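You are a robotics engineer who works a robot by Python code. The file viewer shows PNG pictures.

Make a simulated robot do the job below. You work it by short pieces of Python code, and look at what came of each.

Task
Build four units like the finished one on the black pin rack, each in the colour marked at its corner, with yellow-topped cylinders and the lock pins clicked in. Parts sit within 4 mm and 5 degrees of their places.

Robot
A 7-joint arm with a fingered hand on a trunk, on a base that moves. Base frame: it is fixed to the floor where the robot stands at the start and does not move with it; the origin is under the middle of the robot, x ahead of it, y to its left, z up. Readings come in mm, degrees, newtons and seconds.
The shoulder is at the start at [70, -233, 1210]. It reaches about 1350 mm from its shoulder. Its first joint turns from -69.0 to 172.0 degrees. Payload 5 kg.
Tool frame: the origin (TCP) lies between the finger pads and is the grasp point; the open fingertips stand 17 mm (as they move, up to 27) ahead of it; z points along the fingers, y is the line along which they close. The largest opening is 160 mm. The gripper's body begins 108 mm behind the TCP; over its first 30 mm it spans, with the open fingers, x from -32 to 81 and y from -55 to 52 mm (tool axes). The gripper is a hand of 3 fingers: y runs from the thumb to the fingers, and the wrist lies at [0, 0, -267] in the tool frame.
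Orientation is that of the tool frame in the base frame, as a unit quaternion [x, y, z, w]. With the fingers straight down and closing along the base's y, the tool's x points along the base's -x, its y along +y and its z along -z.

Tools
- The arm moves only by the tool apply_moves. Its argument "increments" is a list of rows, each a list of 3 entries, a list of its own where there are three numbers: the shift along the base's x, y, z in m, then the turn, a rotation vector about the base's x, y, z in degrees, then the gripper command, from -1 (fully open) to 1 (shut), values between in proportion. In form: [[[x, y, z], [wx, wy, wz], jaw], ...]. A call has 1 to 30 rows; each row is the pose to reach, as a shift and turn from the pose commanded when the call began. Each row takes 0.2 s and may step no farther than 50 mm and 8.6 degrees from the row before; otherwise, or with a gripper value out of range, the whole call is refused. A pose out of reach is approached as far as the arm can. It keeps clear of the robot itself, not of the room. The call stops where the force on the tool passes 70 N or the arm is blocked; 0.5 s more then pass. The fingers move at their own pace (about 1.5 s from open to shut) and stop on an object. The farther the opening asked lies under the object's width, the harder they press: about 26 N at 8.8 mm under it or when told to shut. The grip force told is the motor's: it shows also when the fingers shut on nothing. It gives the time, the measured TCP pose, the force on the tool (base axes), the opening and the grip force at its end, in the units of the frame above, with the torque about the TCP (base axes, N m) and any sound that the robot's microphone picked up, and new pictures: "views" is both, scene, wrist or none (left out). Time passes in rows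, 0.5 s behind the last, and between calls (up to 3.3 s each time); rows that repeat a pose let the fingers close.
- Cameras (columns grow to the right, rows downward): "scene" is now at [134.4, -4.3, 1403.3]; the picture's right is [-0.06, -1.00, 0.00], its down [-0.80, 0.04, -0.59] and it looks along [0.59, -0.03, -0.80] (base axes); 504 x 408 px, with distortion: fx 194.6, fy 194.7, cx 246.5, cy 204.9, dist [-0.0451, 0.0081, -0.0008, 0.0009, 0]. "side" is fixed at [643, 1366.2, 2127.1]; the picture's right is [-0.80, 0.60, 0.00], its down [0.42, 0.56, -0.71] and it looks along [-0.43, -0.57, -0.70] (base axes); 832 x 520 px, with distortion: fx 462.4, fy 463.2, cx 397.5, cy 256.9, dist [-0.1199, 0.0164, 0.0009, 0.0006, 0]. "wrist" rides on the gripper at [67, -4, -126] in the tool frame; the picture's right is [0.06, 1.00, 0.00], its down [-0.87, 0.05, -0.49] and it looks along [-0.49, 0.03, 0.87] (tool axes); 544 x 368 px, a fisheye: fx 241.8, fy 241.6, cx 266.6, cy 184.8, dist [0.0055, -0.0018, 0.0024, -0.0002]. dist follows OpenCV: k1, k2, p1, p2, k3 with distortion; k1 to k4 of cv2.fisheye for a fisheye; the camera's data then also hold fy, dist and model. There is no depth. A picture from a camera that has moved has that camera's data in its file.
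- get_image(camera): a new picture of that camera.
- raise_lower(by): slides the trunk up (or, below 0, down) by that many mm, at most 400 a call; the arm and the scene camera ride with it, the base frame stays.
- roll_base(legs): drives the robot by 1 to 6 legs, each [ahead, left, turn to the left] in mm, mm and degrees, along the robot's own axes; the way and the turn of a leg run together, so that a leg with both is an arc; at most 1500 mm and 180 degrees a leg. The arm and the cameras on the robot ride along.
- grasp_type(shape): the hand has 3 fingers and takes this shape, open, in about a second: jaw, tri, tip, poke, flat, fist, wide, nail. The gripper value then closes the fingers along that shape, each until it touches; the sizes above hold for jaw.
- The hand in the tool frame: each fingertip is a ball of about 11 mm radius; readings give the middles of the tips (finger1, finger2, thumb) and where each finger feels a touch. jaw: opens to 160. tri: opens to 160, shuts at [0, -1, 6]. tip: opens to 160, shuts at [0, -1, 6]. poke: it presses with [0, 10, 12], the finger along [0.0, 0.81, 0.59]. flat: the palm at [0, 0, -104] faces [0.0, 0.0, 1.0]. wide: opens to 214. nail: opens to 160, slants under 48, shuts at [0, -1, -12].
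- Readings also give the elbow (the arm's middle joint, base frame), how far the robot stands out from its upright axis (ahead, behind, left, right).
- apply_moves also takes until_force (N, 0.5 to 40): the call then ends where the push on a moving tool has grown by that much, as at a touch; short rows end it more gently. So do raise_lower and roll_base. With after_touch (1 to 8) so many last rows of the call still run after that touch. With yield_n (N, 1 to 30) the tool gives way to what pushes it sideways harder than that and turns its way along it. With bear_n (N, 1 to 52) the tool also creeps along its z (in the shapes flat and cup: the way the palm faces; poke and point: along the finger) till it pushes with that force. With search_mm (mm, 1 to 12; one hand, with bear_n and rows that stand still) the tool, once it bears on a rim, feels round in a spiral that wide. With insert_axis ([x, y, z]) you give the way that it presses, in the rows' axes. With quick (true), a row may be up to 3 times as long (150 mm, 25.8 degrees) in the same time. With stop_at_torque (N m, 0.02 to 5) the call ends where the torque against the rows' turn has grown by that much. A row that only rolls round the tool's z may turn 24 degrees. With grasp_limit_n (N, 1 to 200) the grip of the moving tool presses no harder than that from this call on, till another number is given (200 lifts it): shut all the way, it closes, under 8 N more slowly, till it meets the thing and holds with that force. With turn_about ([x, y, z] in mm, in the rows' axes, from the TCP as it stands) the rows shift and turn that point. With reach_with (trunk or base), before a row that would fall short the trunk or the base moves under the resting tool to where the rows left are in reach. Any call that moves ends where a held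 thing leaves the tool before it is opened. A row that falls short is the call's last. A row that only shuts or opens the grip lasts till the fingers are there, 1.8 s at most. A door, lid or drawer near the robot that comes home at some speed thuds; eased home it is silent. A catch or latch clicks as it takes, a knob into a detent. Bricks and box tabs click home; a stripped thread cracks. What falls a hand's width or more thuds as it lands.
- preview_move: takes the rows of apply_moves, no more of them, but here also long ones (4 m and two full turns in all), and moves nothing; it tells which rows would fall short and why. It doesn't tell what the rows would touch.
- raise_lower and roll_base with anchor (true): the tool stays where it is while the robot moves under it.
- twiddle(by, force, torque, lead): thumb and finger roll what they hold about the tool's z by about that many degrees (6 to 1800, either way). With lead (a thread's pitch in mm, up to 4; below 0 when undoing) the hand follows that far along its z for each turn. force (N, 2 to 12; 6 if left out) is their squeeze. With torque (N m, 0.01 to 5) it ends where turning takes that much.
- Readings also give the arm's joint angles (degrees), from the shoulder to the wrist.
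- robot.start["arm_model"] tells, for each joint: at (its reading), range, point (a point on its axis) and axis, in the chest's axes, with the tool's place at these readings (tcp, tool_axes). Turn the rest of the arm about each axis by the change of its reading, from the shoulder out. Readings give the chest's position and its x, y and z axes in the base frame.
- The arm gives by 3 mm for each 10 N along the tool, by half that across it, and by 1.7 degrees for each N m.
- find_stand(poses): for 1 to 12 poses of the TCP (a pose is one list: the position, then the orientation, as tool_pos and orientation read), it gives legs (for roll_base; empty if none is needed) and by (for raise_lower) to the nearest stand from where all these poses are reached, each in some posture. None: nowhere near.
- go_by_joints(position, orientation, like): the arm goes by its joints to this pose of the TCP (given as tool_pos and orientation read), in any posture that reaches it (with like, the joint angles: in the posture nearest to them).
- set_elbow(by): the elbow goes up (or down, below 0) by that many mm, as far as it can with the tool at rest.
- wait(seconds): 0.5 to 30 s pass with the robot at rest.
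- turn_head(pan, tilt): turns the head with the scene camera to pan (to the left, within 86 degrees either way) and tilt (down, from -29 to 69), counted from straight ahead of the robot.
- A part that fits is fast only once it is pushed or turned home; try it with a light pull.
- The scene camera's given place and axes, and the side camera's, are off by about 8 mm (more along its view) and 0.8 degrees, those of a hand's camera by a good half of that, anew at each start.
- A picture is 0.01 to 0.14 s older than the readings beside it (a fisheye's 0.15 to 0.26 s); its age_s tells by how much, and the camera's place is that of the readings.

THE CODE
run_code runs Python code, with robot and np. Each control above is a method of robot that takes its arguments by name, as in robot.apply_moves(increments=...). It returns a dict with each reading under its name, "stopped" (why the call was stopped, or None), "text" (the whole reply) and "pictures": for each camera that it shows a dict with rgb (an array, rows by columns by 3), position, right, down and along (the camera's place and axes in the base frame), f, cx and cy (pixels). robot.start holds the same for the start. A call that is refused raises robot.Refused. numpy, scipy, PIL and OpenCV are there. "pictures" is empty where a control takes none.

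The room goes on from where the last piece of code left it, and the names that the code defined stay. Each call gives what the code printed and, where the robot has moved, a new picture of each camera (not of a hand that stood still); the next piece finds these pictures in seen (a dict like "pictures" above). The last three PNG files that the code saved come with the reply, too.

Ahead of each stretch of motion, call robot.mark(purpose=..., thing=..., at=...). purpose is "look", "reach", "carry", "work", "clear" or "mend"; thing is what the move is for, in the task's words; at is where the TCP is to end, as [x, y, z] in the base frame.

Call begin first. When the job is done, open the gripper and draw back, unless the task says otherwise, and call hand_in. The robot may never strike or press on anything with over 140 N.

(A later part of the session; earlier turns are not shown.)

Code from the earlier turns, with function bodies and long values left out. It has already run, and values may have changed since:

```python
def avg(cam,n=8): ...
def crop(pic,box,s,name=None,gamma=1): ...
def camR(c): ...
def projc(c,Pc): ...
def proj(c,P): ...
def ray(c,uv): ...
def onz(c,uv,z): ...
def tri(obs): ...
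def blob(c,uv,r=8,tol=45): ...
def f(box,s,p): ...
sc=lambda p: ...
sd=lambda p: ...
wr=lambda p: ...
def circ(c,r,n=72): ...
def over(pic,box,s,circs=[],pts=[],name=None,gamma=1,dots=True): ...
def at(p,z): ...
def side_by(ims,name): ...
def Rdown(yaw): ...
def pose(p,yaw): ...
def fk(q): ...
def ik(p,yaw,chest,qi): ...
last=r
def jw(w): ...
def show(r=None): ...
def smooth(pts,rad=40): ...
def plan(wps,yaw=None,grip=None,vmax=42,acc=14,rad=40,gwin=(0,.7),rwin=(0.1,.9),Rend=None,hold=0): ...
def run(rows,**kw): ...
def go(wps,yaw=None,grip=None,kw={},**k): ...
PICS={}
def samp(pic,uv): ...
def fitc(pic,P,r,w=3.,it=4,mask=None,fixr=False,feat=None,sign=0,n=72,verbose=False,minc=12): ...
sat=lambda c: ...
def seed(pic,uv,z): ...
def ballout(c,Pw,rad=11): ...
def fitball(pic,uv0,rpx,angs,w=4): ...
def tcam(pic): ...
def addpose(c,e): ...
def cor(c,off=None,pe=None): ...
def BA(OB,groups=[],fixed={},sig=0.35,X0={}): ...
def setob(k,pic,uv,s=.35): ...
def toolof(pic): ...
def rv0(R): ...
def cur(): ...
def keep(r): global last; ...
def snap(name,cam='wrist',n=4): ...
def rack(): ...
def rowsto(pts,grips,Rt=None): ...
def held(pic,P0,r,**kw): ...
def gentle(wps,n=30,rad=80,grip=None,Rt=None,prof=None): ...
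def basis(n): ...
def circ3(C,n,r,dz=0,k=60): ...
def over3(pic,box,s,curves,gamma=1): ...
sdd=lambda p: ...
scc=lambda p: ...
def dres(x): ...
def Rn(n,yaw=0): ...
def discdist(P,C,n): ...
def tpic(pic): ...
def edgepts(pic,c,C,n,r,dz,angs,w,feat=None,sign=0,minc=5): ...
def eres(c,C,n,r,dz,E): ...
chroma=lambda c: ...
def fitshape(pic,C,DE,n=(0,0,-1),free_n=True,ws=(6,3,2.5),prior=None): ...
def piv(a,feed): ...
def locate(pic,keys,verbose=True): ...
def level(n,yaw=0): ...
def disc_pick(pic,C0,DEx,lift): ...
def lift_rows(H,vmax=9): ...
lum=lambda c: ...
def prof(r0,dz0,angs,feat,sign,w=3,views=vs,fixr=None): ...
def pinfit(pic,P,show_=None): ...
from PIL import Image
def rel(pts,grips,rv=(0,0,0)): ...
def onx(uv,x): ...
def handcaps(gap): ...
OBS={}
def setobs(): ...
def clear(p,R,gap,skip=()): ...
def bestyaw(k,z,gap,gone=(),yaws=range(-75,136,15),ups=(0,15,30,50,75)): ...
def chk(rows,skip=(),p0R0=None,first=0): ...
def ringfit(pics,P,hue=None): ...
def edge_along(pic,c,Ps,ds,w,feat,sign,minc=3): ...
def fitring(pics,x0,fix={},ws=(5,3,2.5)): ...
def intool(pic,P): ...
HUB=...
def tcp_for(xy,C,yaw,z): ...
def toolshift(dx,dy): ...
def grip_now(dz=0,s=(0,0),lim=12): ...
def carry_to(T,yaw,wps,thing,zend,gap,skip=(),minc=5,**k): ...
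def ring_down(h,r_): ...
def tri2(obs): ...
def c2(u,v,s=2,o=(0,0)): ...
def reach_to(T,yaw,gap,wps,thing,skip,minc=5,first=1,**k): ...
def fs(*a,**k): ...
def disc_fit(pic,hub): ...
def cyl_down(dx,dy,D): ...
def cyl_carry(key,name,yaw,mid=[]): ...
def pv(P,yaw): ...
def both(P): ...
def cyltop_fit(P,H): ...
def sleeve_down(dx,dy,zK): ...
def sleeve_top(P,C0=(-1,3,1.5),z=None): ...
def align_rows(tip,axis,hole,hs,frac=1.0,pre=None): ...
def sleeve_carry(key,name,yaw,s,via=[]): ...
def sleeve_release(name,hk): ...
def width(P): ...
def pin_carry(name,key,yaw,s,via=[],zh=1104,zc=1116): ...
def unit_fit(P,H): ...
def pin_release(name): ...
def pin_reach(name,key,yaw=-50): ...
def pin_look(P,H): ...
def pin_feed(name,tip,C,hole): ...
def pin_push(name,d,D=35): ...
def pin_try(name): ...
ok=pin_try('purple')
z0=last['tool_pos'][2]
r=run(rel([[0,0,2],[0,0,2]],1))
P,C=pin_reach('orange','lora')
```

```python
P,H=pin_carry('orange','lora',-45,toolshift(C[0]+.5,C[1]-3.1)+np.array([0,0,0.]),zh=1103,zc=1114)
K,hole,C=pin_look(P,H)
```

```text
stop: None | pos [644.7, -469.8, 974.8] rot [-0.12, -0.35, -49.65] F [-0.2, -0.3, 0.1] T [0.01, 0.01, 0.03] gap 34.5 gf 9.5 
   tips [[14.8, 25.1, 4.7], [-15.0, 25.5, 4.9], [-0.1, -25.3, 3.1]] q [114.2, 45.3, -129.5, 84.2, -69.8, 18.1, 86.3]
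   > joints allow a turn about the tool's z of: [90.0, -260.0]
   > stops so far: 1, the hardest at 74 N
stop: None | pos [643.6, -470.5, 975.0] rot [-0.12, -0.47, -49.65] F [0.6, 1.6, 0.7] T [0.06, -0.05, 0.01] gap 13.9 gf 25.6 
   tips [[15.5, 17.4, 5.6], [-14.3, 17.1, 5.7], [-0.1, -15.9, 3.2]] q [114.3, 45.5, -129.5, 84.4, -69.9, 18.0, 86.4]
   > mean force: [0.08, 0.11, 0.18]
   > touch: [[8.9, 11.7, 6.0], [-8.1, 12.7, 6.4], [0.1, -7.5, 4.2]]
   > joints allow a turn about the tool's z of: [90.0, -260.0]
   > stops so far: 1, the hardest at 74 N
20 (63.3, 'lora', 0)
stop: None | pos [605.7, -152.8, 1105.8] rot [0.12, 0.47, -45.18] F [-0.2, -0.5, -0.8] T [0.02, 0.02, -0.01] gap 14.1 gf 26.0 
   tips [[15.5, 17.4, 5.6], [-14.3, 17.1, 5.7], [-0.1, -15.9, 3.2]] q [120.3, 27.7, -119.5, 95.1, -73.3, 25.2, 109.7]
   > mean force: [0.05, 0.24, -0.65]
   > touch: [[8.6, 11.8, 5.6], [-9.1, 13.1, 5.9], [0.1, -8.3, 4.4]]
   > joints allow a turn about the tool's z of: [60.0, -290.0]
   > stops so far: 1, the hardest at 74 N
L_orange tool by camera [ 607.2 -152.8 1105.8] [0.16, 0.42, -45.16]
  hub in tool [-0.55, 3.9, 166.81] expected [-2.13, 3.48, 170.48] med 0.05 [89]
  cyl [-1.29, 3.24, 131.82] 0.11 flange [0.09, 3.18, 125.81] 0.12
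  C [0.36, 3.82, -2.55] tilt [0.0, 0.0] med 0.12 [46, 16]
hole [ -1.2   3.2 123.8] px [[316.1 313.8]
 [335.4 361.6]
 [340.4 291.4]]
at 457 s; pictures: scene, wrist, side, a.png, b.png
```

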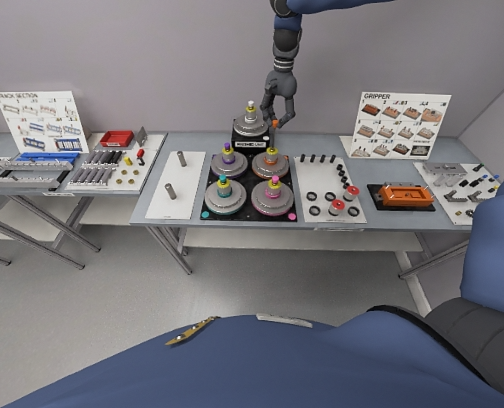

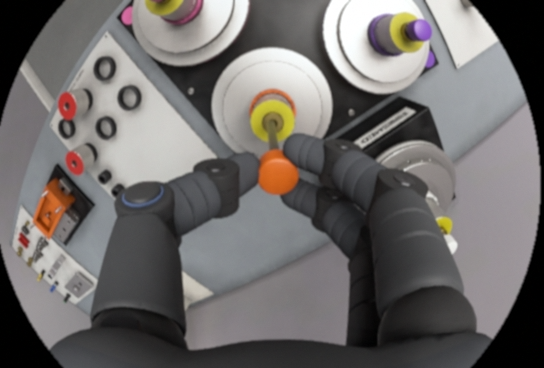

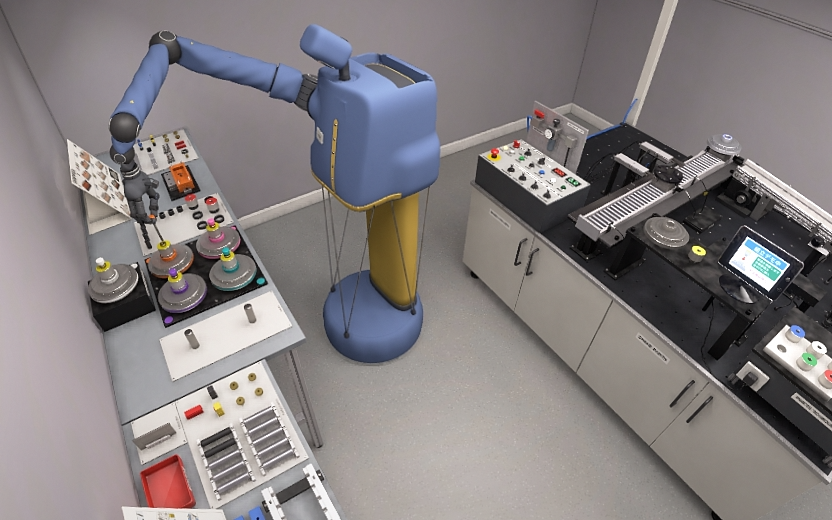

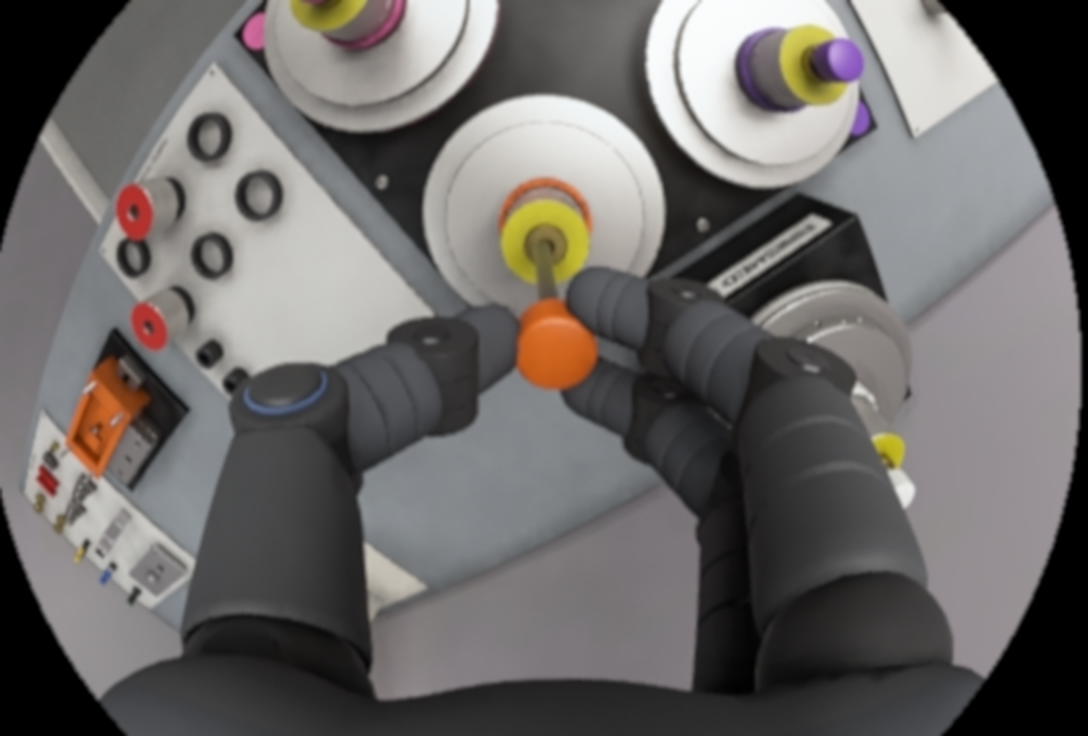

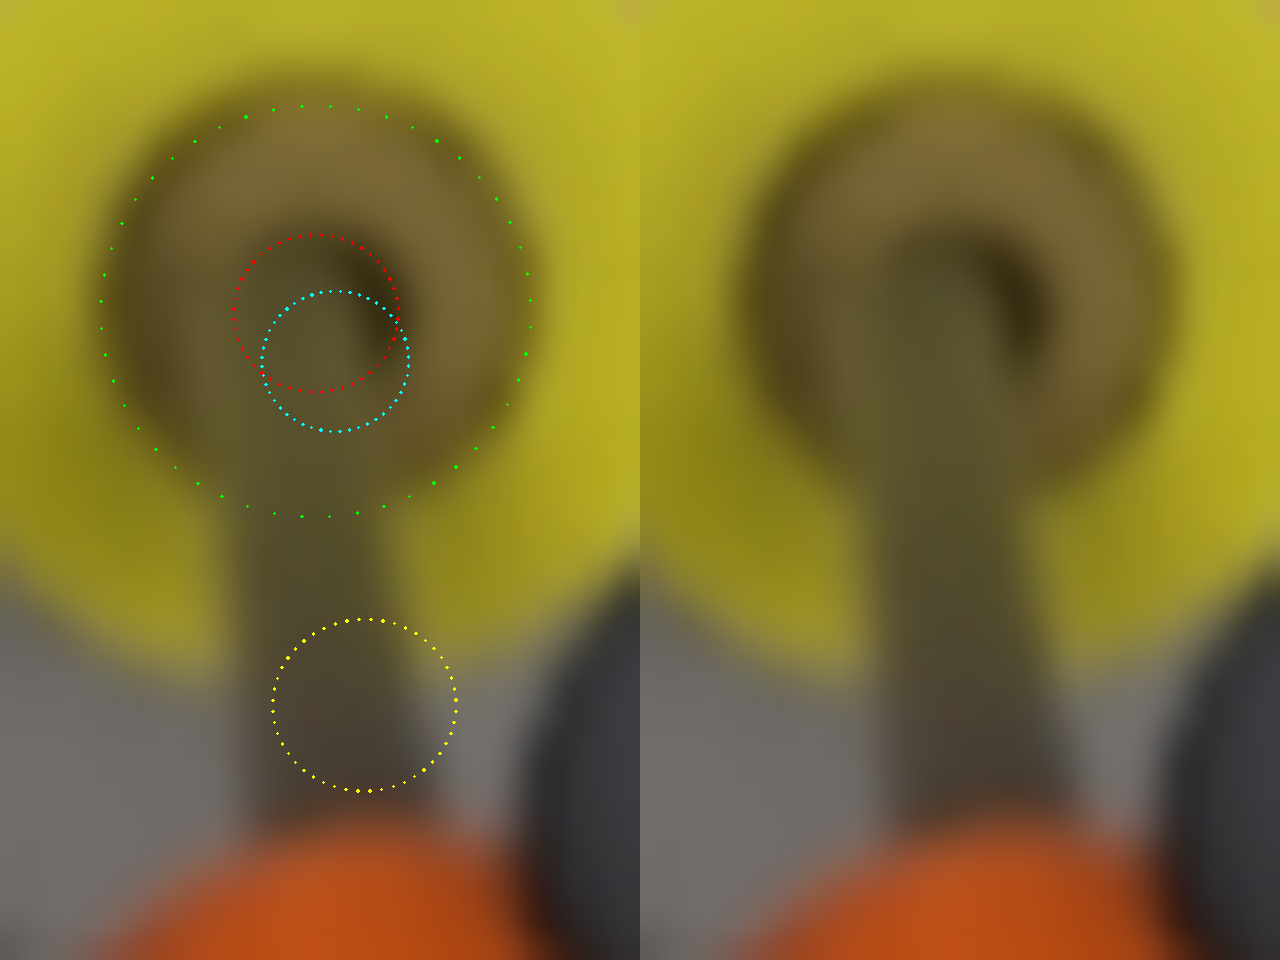

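```python
ims=[]
for k in ['L_pink','L_purple','L_orange']:
    ims.append(crop(PICS[k],(257,108,289,156),20,gamma=1.2).crop((100,100,540,900)))
im=Image.new('RGB',(440*3,800))
for i,a in enumerate(ims):
    A=np.array(a).astype(float);A=np.clip((A-20)*2.0,0,255);im.paste(Image.fromarray(A.astype('uint8')),(440*i,0))
im.save('a.png')
for k in ['L_teal','L_pink','L_purple','L_orange']:
    if k not in PICS: continue
    A=np.array(crop(PICS[k],(257,108,289,156),20,gamma=1.)).astype(float)
    g=A[595:605,:,0].mean(0)+A[595:605,:,1].mean(0);dg=np.convolve(np.gradient(g),np.ones(15)/15,'same')
    l=150+np.argmin(dg[150:320]);r_=320+np.argmax(dg[320:480]);print(k,l,r_,(l+r_)/2)
```

```text
L_teal 240 415 327.5
L_pink 222 397 309.5
L_purple 240 411 325.5
L_orange 229 398 313.5
at 457 s; pictures: a.png
```

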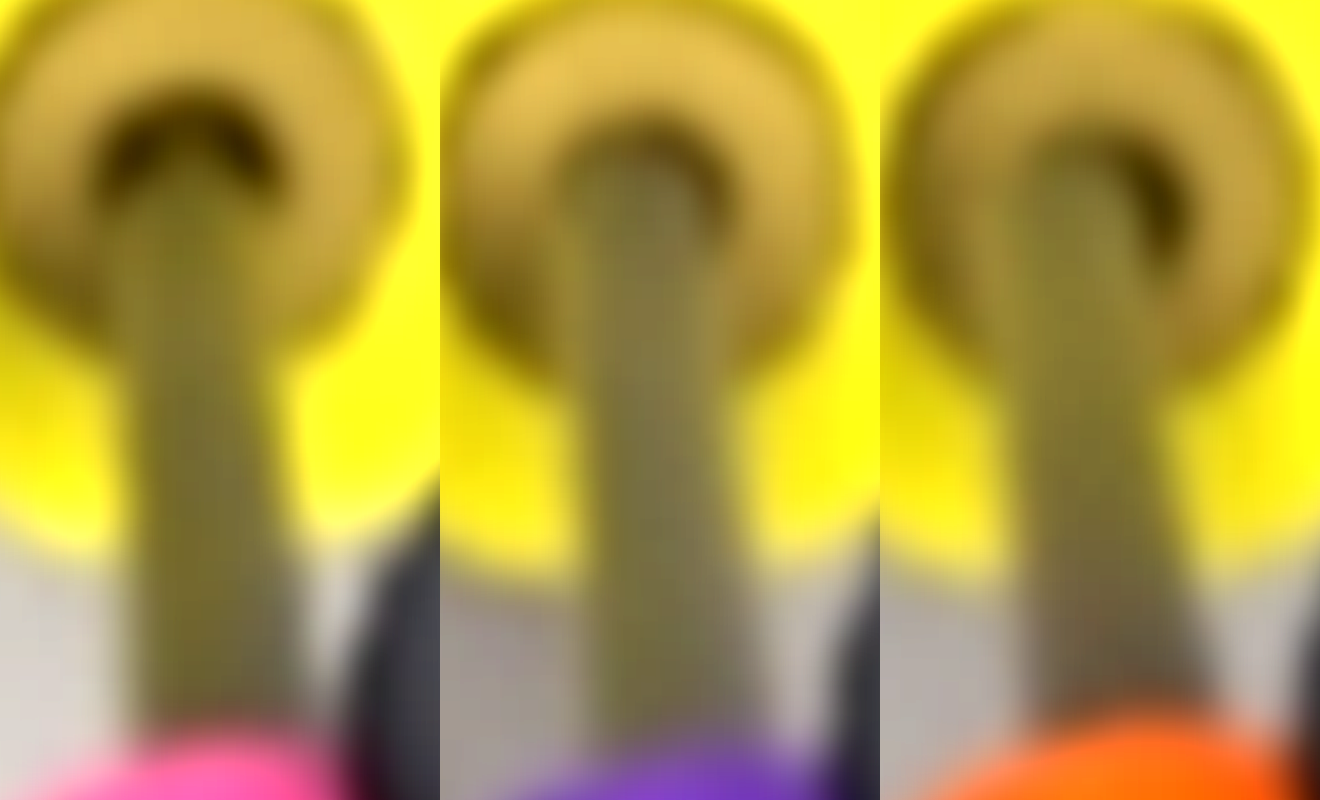

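```python
robot.mark(purpose='work',thing='orange lock pin',at=[608,-152,1028])
r,d,togo=pin_feed('orange',[2.0,1.8,109.0],C,[-.9,3.3,123.8])
```

```text
turn [-0.2 -1.7 -0. ] shift [ -0.1  -0.6 -14.8]
stop: None | pos [607.2, -154.9, 1026.6] rot [0.47, -1.76, -45.17] F [0.4, 1.1, -0.6] T [0.02, 0.05, 0.0] gap 14.3 gf 25.5 
   tips [[15.5, 17.4, 5.6], [-15.7, 17.0, 6.3], [-0.1, -15.9, 3.2]] q [115.4, 28.5, -120.5, 97.6, -69.0, 17.7, 112.3]
   > touch: [[9.2, 11.6, 5.9], [-9.6, 12.7, 6.4], [0.0, -7.1, 4.1]]
   > joints allow a turn about the tool's z of: [60.0, -290.0]
   > stops so far: 1, the hardest at 74 N
LF_orange tool by camera [ 606.2 -154.9 1026.3] [0.62, -1.52, -45.21]
  hub in tool [4.14, 2.49, 92.18] expected [1.73, 3.75, 91.11] med 0.06 [89]
  cyl [2.25, 2.41, 57.18] 0.12 flange [3.73, 2.0, 51.19] 0.39
  C [1.02, 3.51, -3.77] tilt [0.0, 0.0] med 0.13 [46, 16]
head off axis [0.6 0.5] to go 32.45692293461708
at 461 s; pictures: scene, wrist, side, a.png
```

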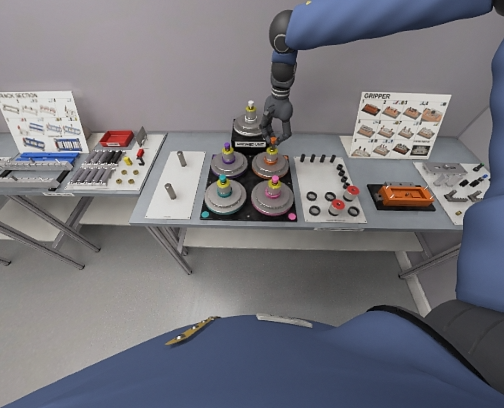

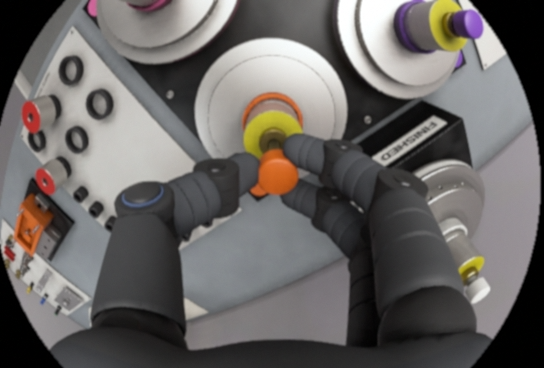

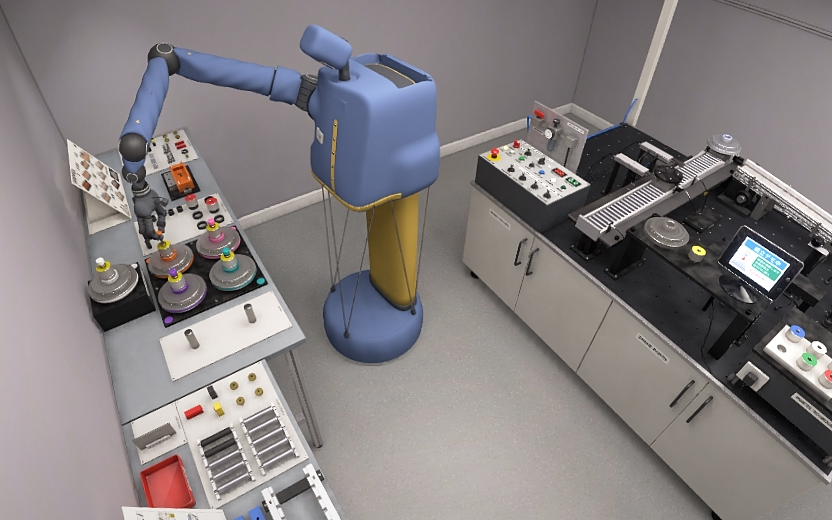

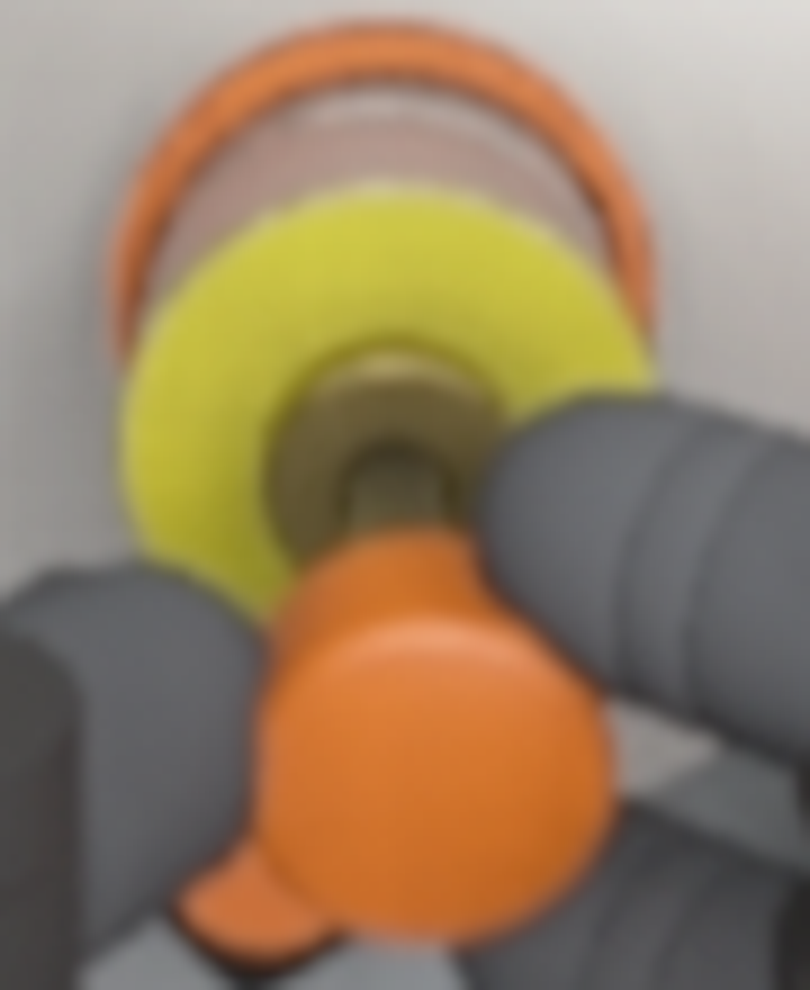

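```python
r=pin_push('orange',d,35.5)
```

```text
stop: stopped in row 12: the force on the tool changed by as much as was asked; the commanded pose now lies on the row's line, as far along as the tool got | pos [609.6, -154.3, 998.6] rot [0.47, -1.41, -45.18] F [-1.1, 0.3, 3.0] T [0.0, 0.04, -0.01] gap 14.6 gf 26.0 
   tips [[15.5, 17.4, 5.6], [-15.7, 17.0, 6.3], [-0.1, -15.9, 3.2]] q [113.4, 28.3, -121.2, 97.2, -67.6, 16.2, 112.3]
   > touch: [[9.1, 11.6, 6.3], [-9.1, 13.8, 7.0], [-0.1, -8.5, 3.8]]
   > joints allow a turn about the tool's z of: [60.0, -290.0]
   > heard: snap
   > stops so far: 1, the hardest at 74 N
   > stopped in row 12: the force on the tool changed by as much as was asked; the commanded pose now lies on the row's line, as far along as the tool got
LP_orange tool by camera [ 608.4 -153.7  997.4] [0.5, -1.39, -45.14]
  hub in tool [3.2, 2.09, 61.21] expected [1.83, 2.11, 62.16] med 0.06 [89]
  C [0.62, 3.56, -3.2] tilt [0.0, 0.0] med 0.11 [46, 16]
head top over hub 64.41425704692877
at 464 s; pictures: scene, wrist, side, a.png
```

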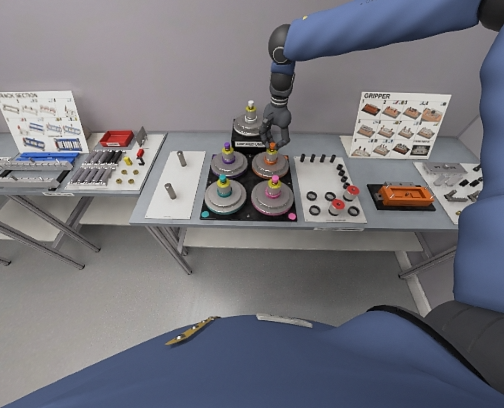

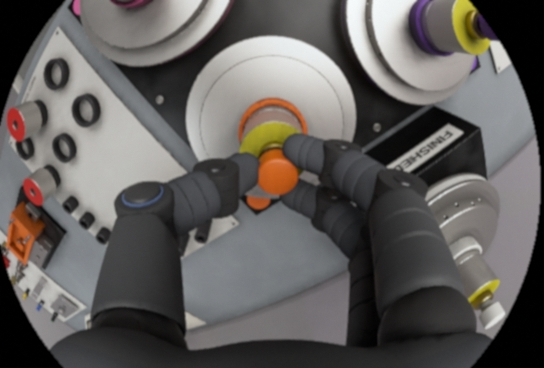

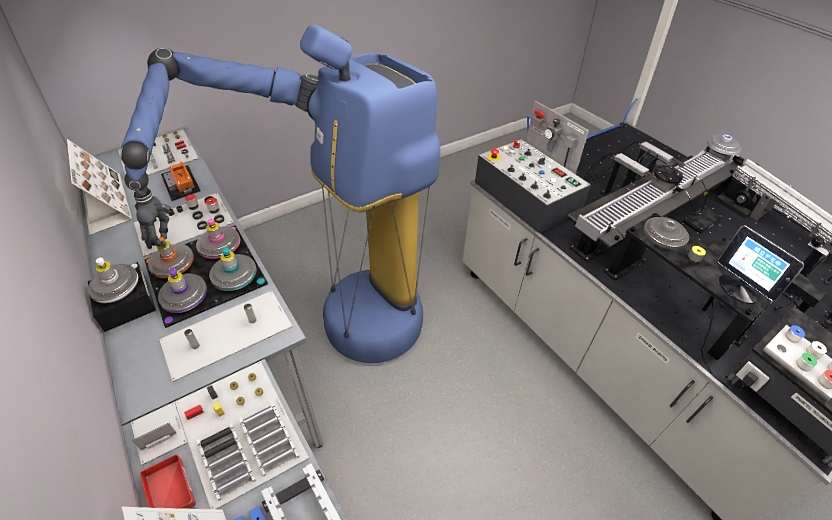

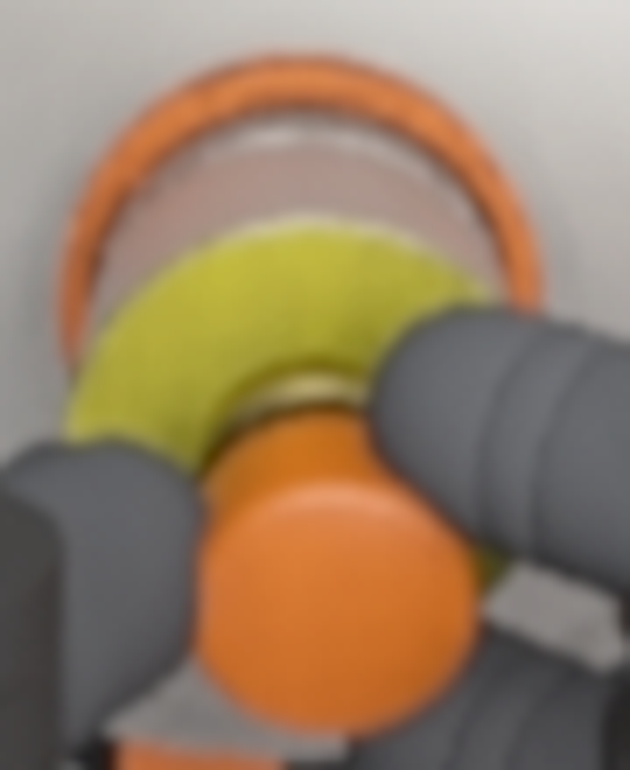

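```python
z0=last['tool_pos'][2]
r=run(rel([[0,0,2.5],[0,0,4.2],[0,0,4.2]],1));P=snap('LT_orange',n=4)
print('pull',r['force'][2],'rose',r['tool_pos'][2]-z0)
if r['force'][2]<-3:
    OBS['hO'].append((*HUB['orange'],12.5,970,1001)); pin_release('orange')
```

```text
stop: None | pos [606.7, -154.5, 998.5] rot [0.47, -1.41, -45.18] F [0.3, -0.1, -7.3] T [0.05, 0.04, -0.02] gap 14.3 gf 26.2 
   tips [[15.5, 17.4, 5.6], [-15.7, 17.0, 6.3], [0.2, -17.1, 4.1]] q [113.5, 28.4, -121.0, 97.5, -67.7, 16.1, 112.5]
   > touch: [[8.5, 12.2, 6.0], [-9.4, 13.6, 6.2], [-0.4, -7.6, 4.0]]
   > joints allow a turn about the tool's z of: [60.0, -290.0]
   > stops so far: 1, the hardest at 74 N
LT_orange tool by camera [ 606.5 -152.6  998.3] [0.61, -1.5, -45.19]
pull -7.3 rose -0.10000000000002274
stop: None | pos [608.5, -153.4, 997.0] rot [0.47, -1.53, -45.18] F [0.6, -0.5, 0.1] T [0.01, -0.04, 0.02] gap 41.6 gf 0.0 
   tips [[14.8, 31.6, 6.4], [-15.1, 30.7, 6.7], [0.6, -32.0, 4.8]] q [113.4, 28.3, -121.0, 97.4, -67.7, 16.0, 112.5]
   > mean force: [-0.51, 0.1, -0.26]
   > joints allow a turn about the tool's z of: [60.0, -290.0]
   > stops so far: 1, the hardest at 74 N
LR_orange tool by camera [ 607.4 -154.1  997. ] [0.55, -1.51, -45.2]
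at 467 s; pictures: scene, wrist, side, c.png
```

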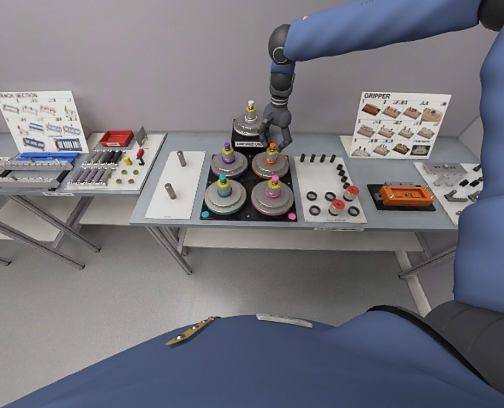

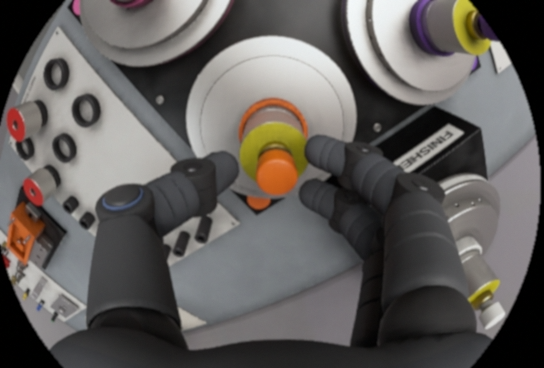

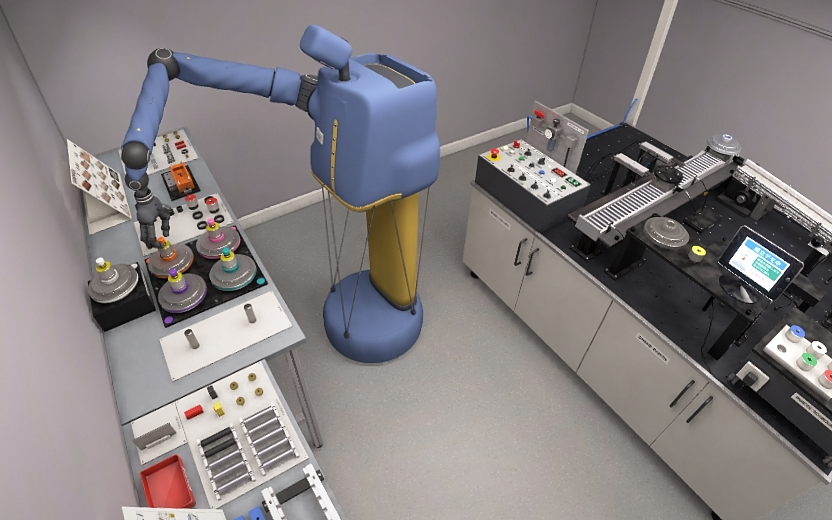

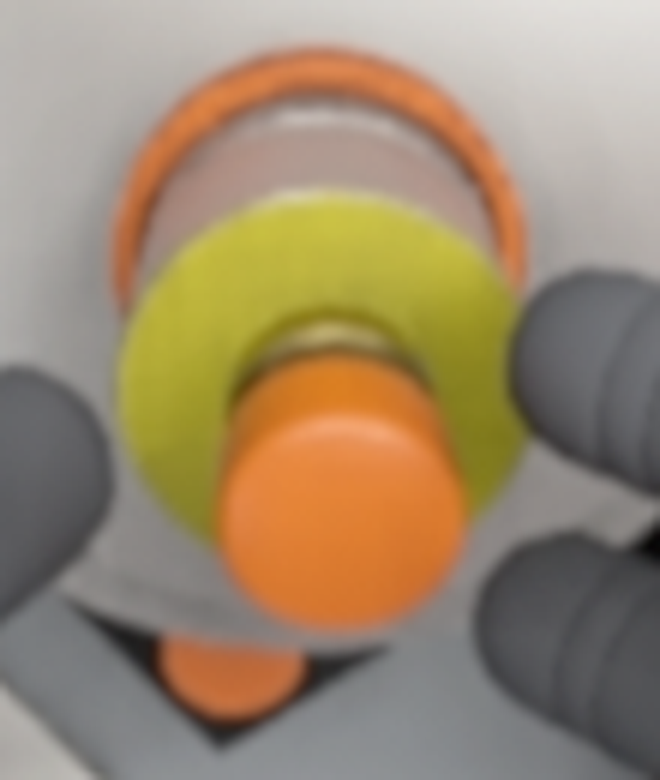

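```python
p0,R0=cur()
pts=[[0,0,12],[0,0,34],[-2,1,62],[-10,5,94],[-23,11,126],[-38,18,155],[-52,24,178],[-61,28,192],[-65,30,198]]
gr=[jw(40),jw(40),jw(60),jw(90),jw(120),-.8,-1,-1,-1]
rows=rel(pts,gr)
pr=robot.preview_move(increments=rows);print(pr['text'][:600])
```

```text
every row is in reach
fingertips at the last pose, as now bent (base frame): [[554.0, -92.0, 1194.0], [575.0, -113.0, 1194.0], [520.0, -147.0, 1195.0]]
at 467 s; pictures: scene, wrist, side
```

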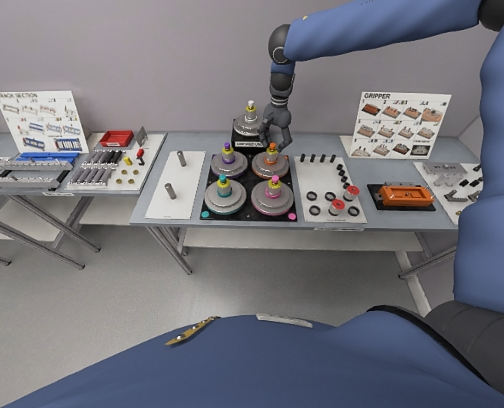

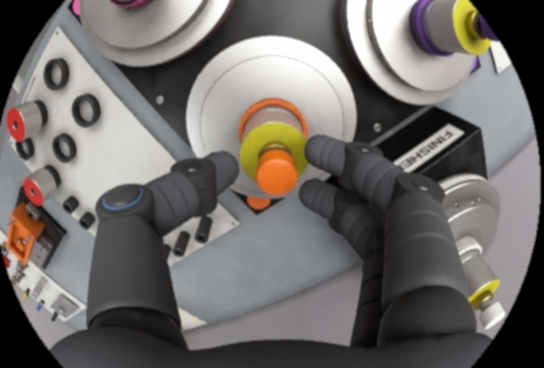

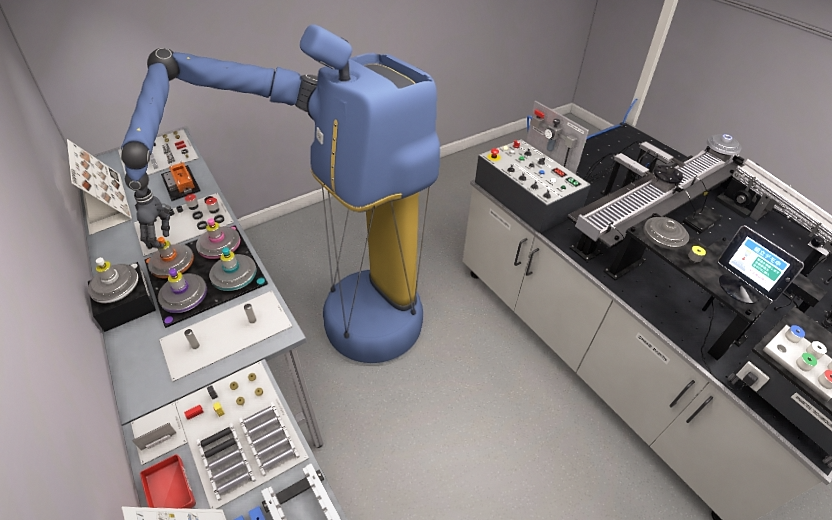

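```python
robot.mark(purpose='clear',thing='orange lock pin',at=[float(p0[0]-65),float(p0[1]+30),float(p0[2]+198)])
r=run(rows)
def avg(cam,n=10):
    A=[robot.get_image(camera=cam)['pictures'][cam]['rgb'].astype(float) for _ in range(n)]
    return Image.fromarray(np.mean(A,0).astype('uint8'))
w=avg('wrist');w.resize((1632,1104),Image.LANCZOS).save('a.png')
s=avg('scene');s.crop((190,90,380,235)).resize((1330,1015),Image.LANCZOS).save('b.png')
s=avg('side');s.crop((80,185,290,340)).resize((1365,1008),Image.LANCZOS).save('c.png')
```

```text
stop: None | pos [542.4, -124.6, 1199.2] rot [0.47, -1.53, -45.18] F [0.1, -1.2, 0.0] T [-0.03, 0.02, 0.0] gap 159.4 gf 0.0 
   tips [[15.2, 89.4, 6.9], [-14.6, 90.7, 5.4], [0.0, -91.7, 5.2]] q [131.7, 27.0, -120.9, 104.0, -71.4, 31.2, 117.9]
   > joints allow a turn about the tool's z of: [50.0, -300.0]
   > stops so far: 1, the hardest at 74 N
at 469 s; pictures: scene, wrist, side, a.png, b.png, c.png
```

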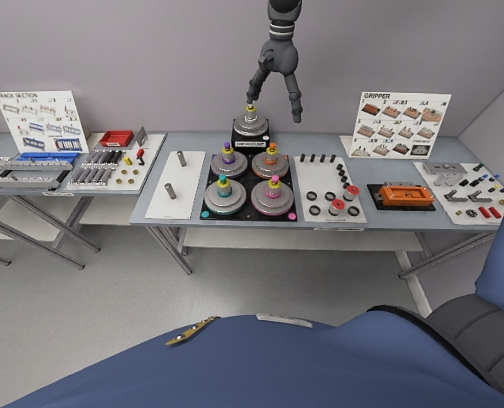

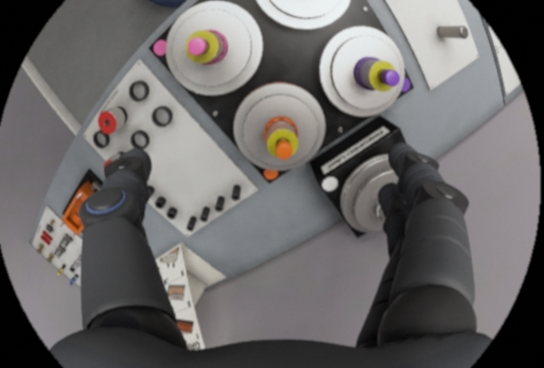

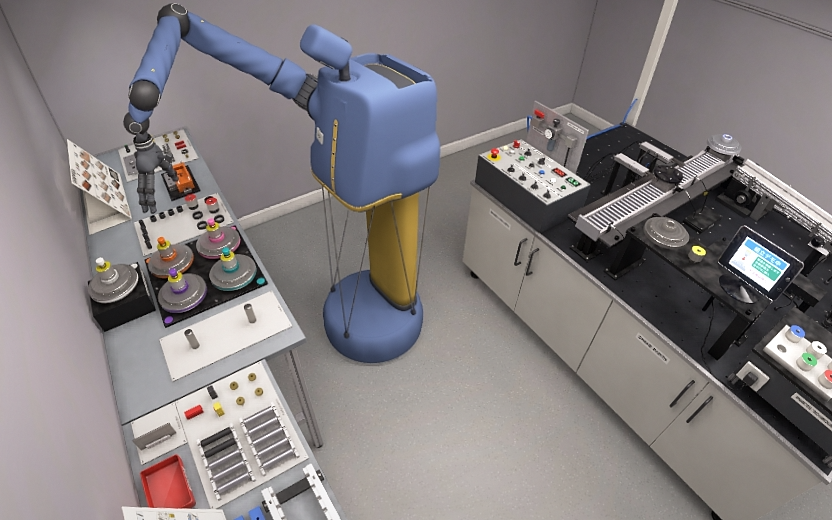

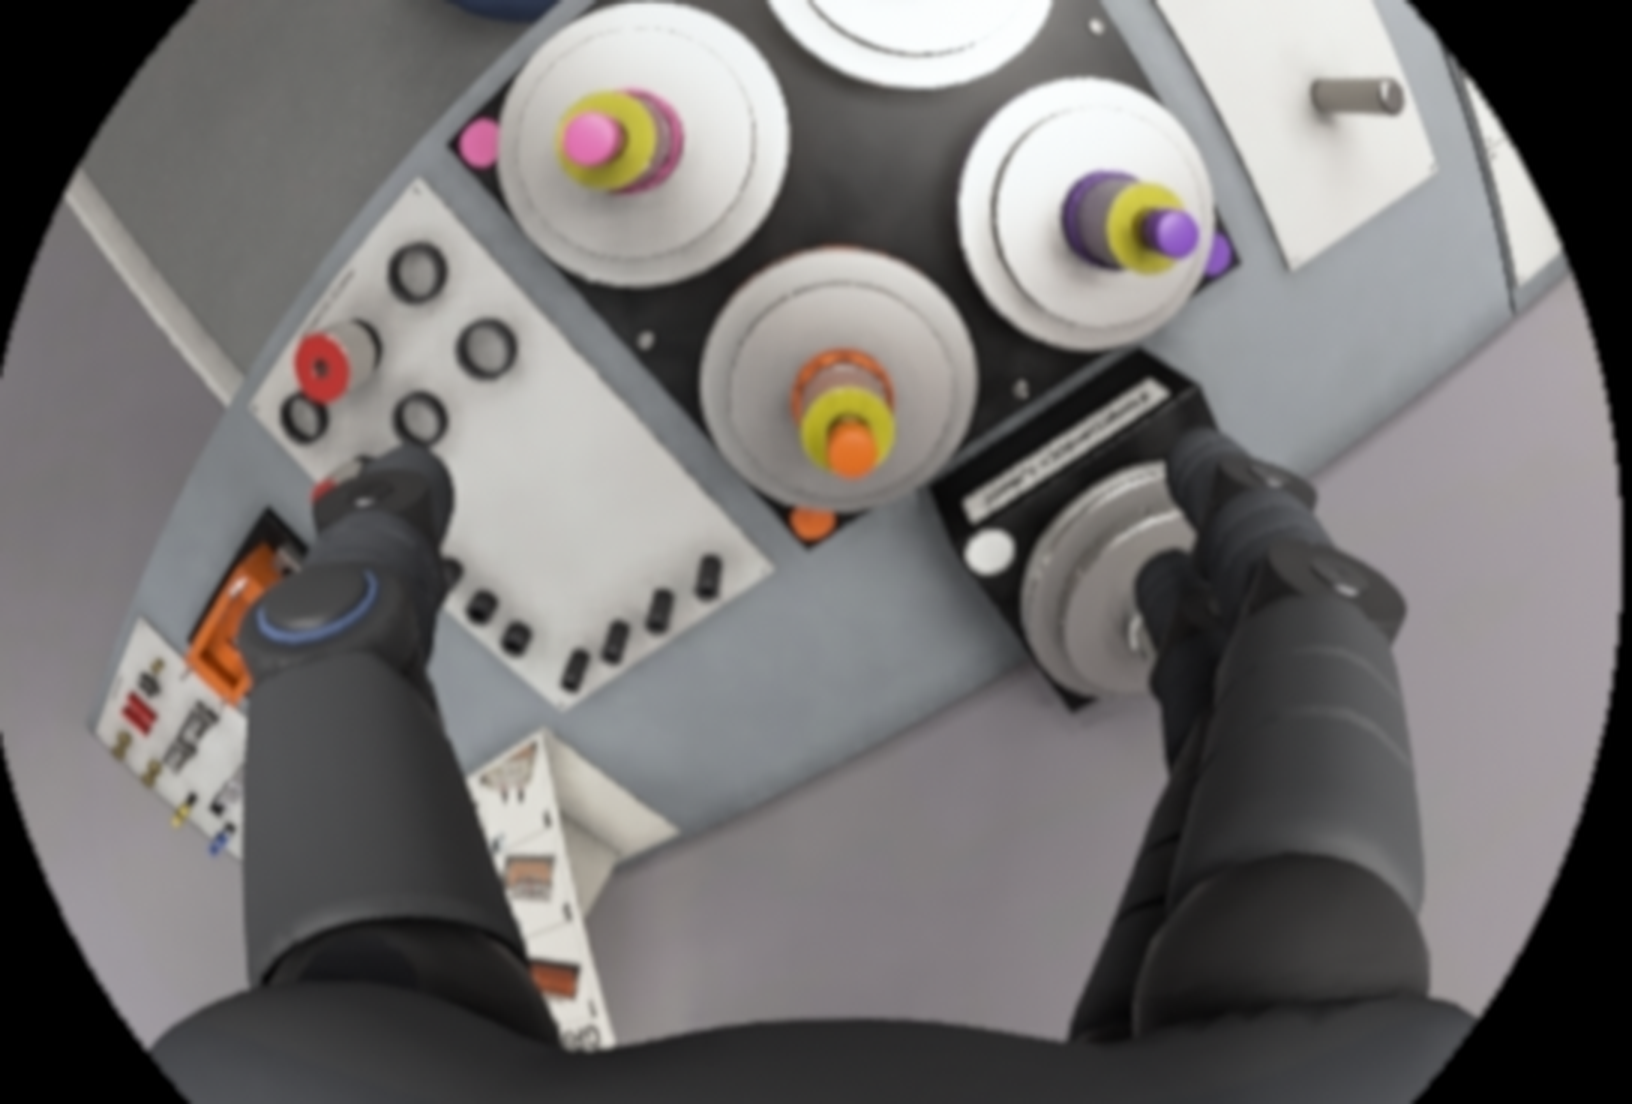

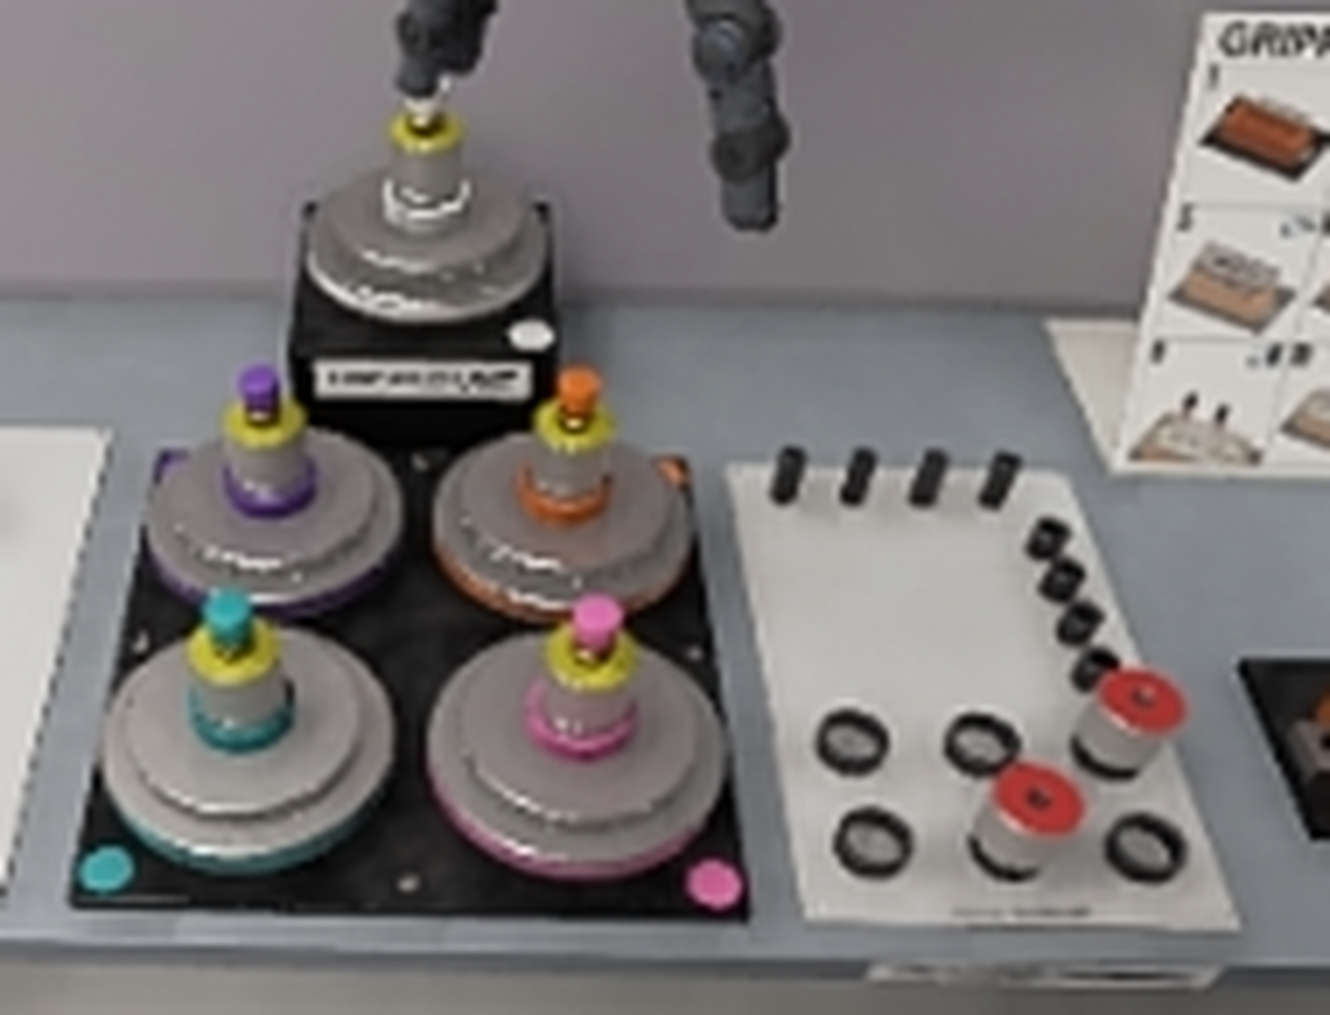

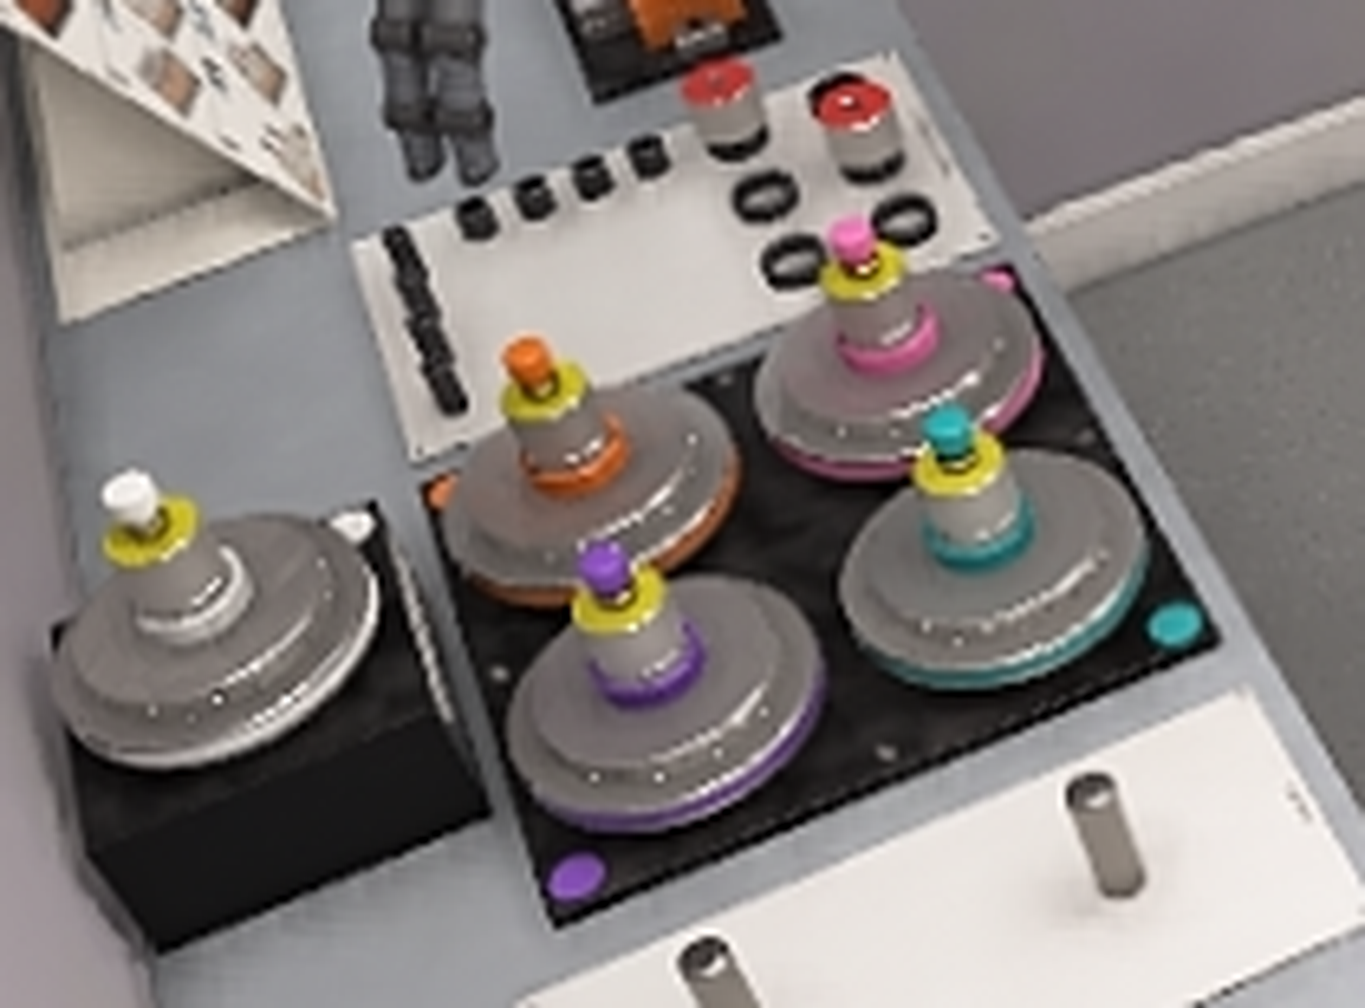

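Request:
hand_in()

```text
Handed in.
```

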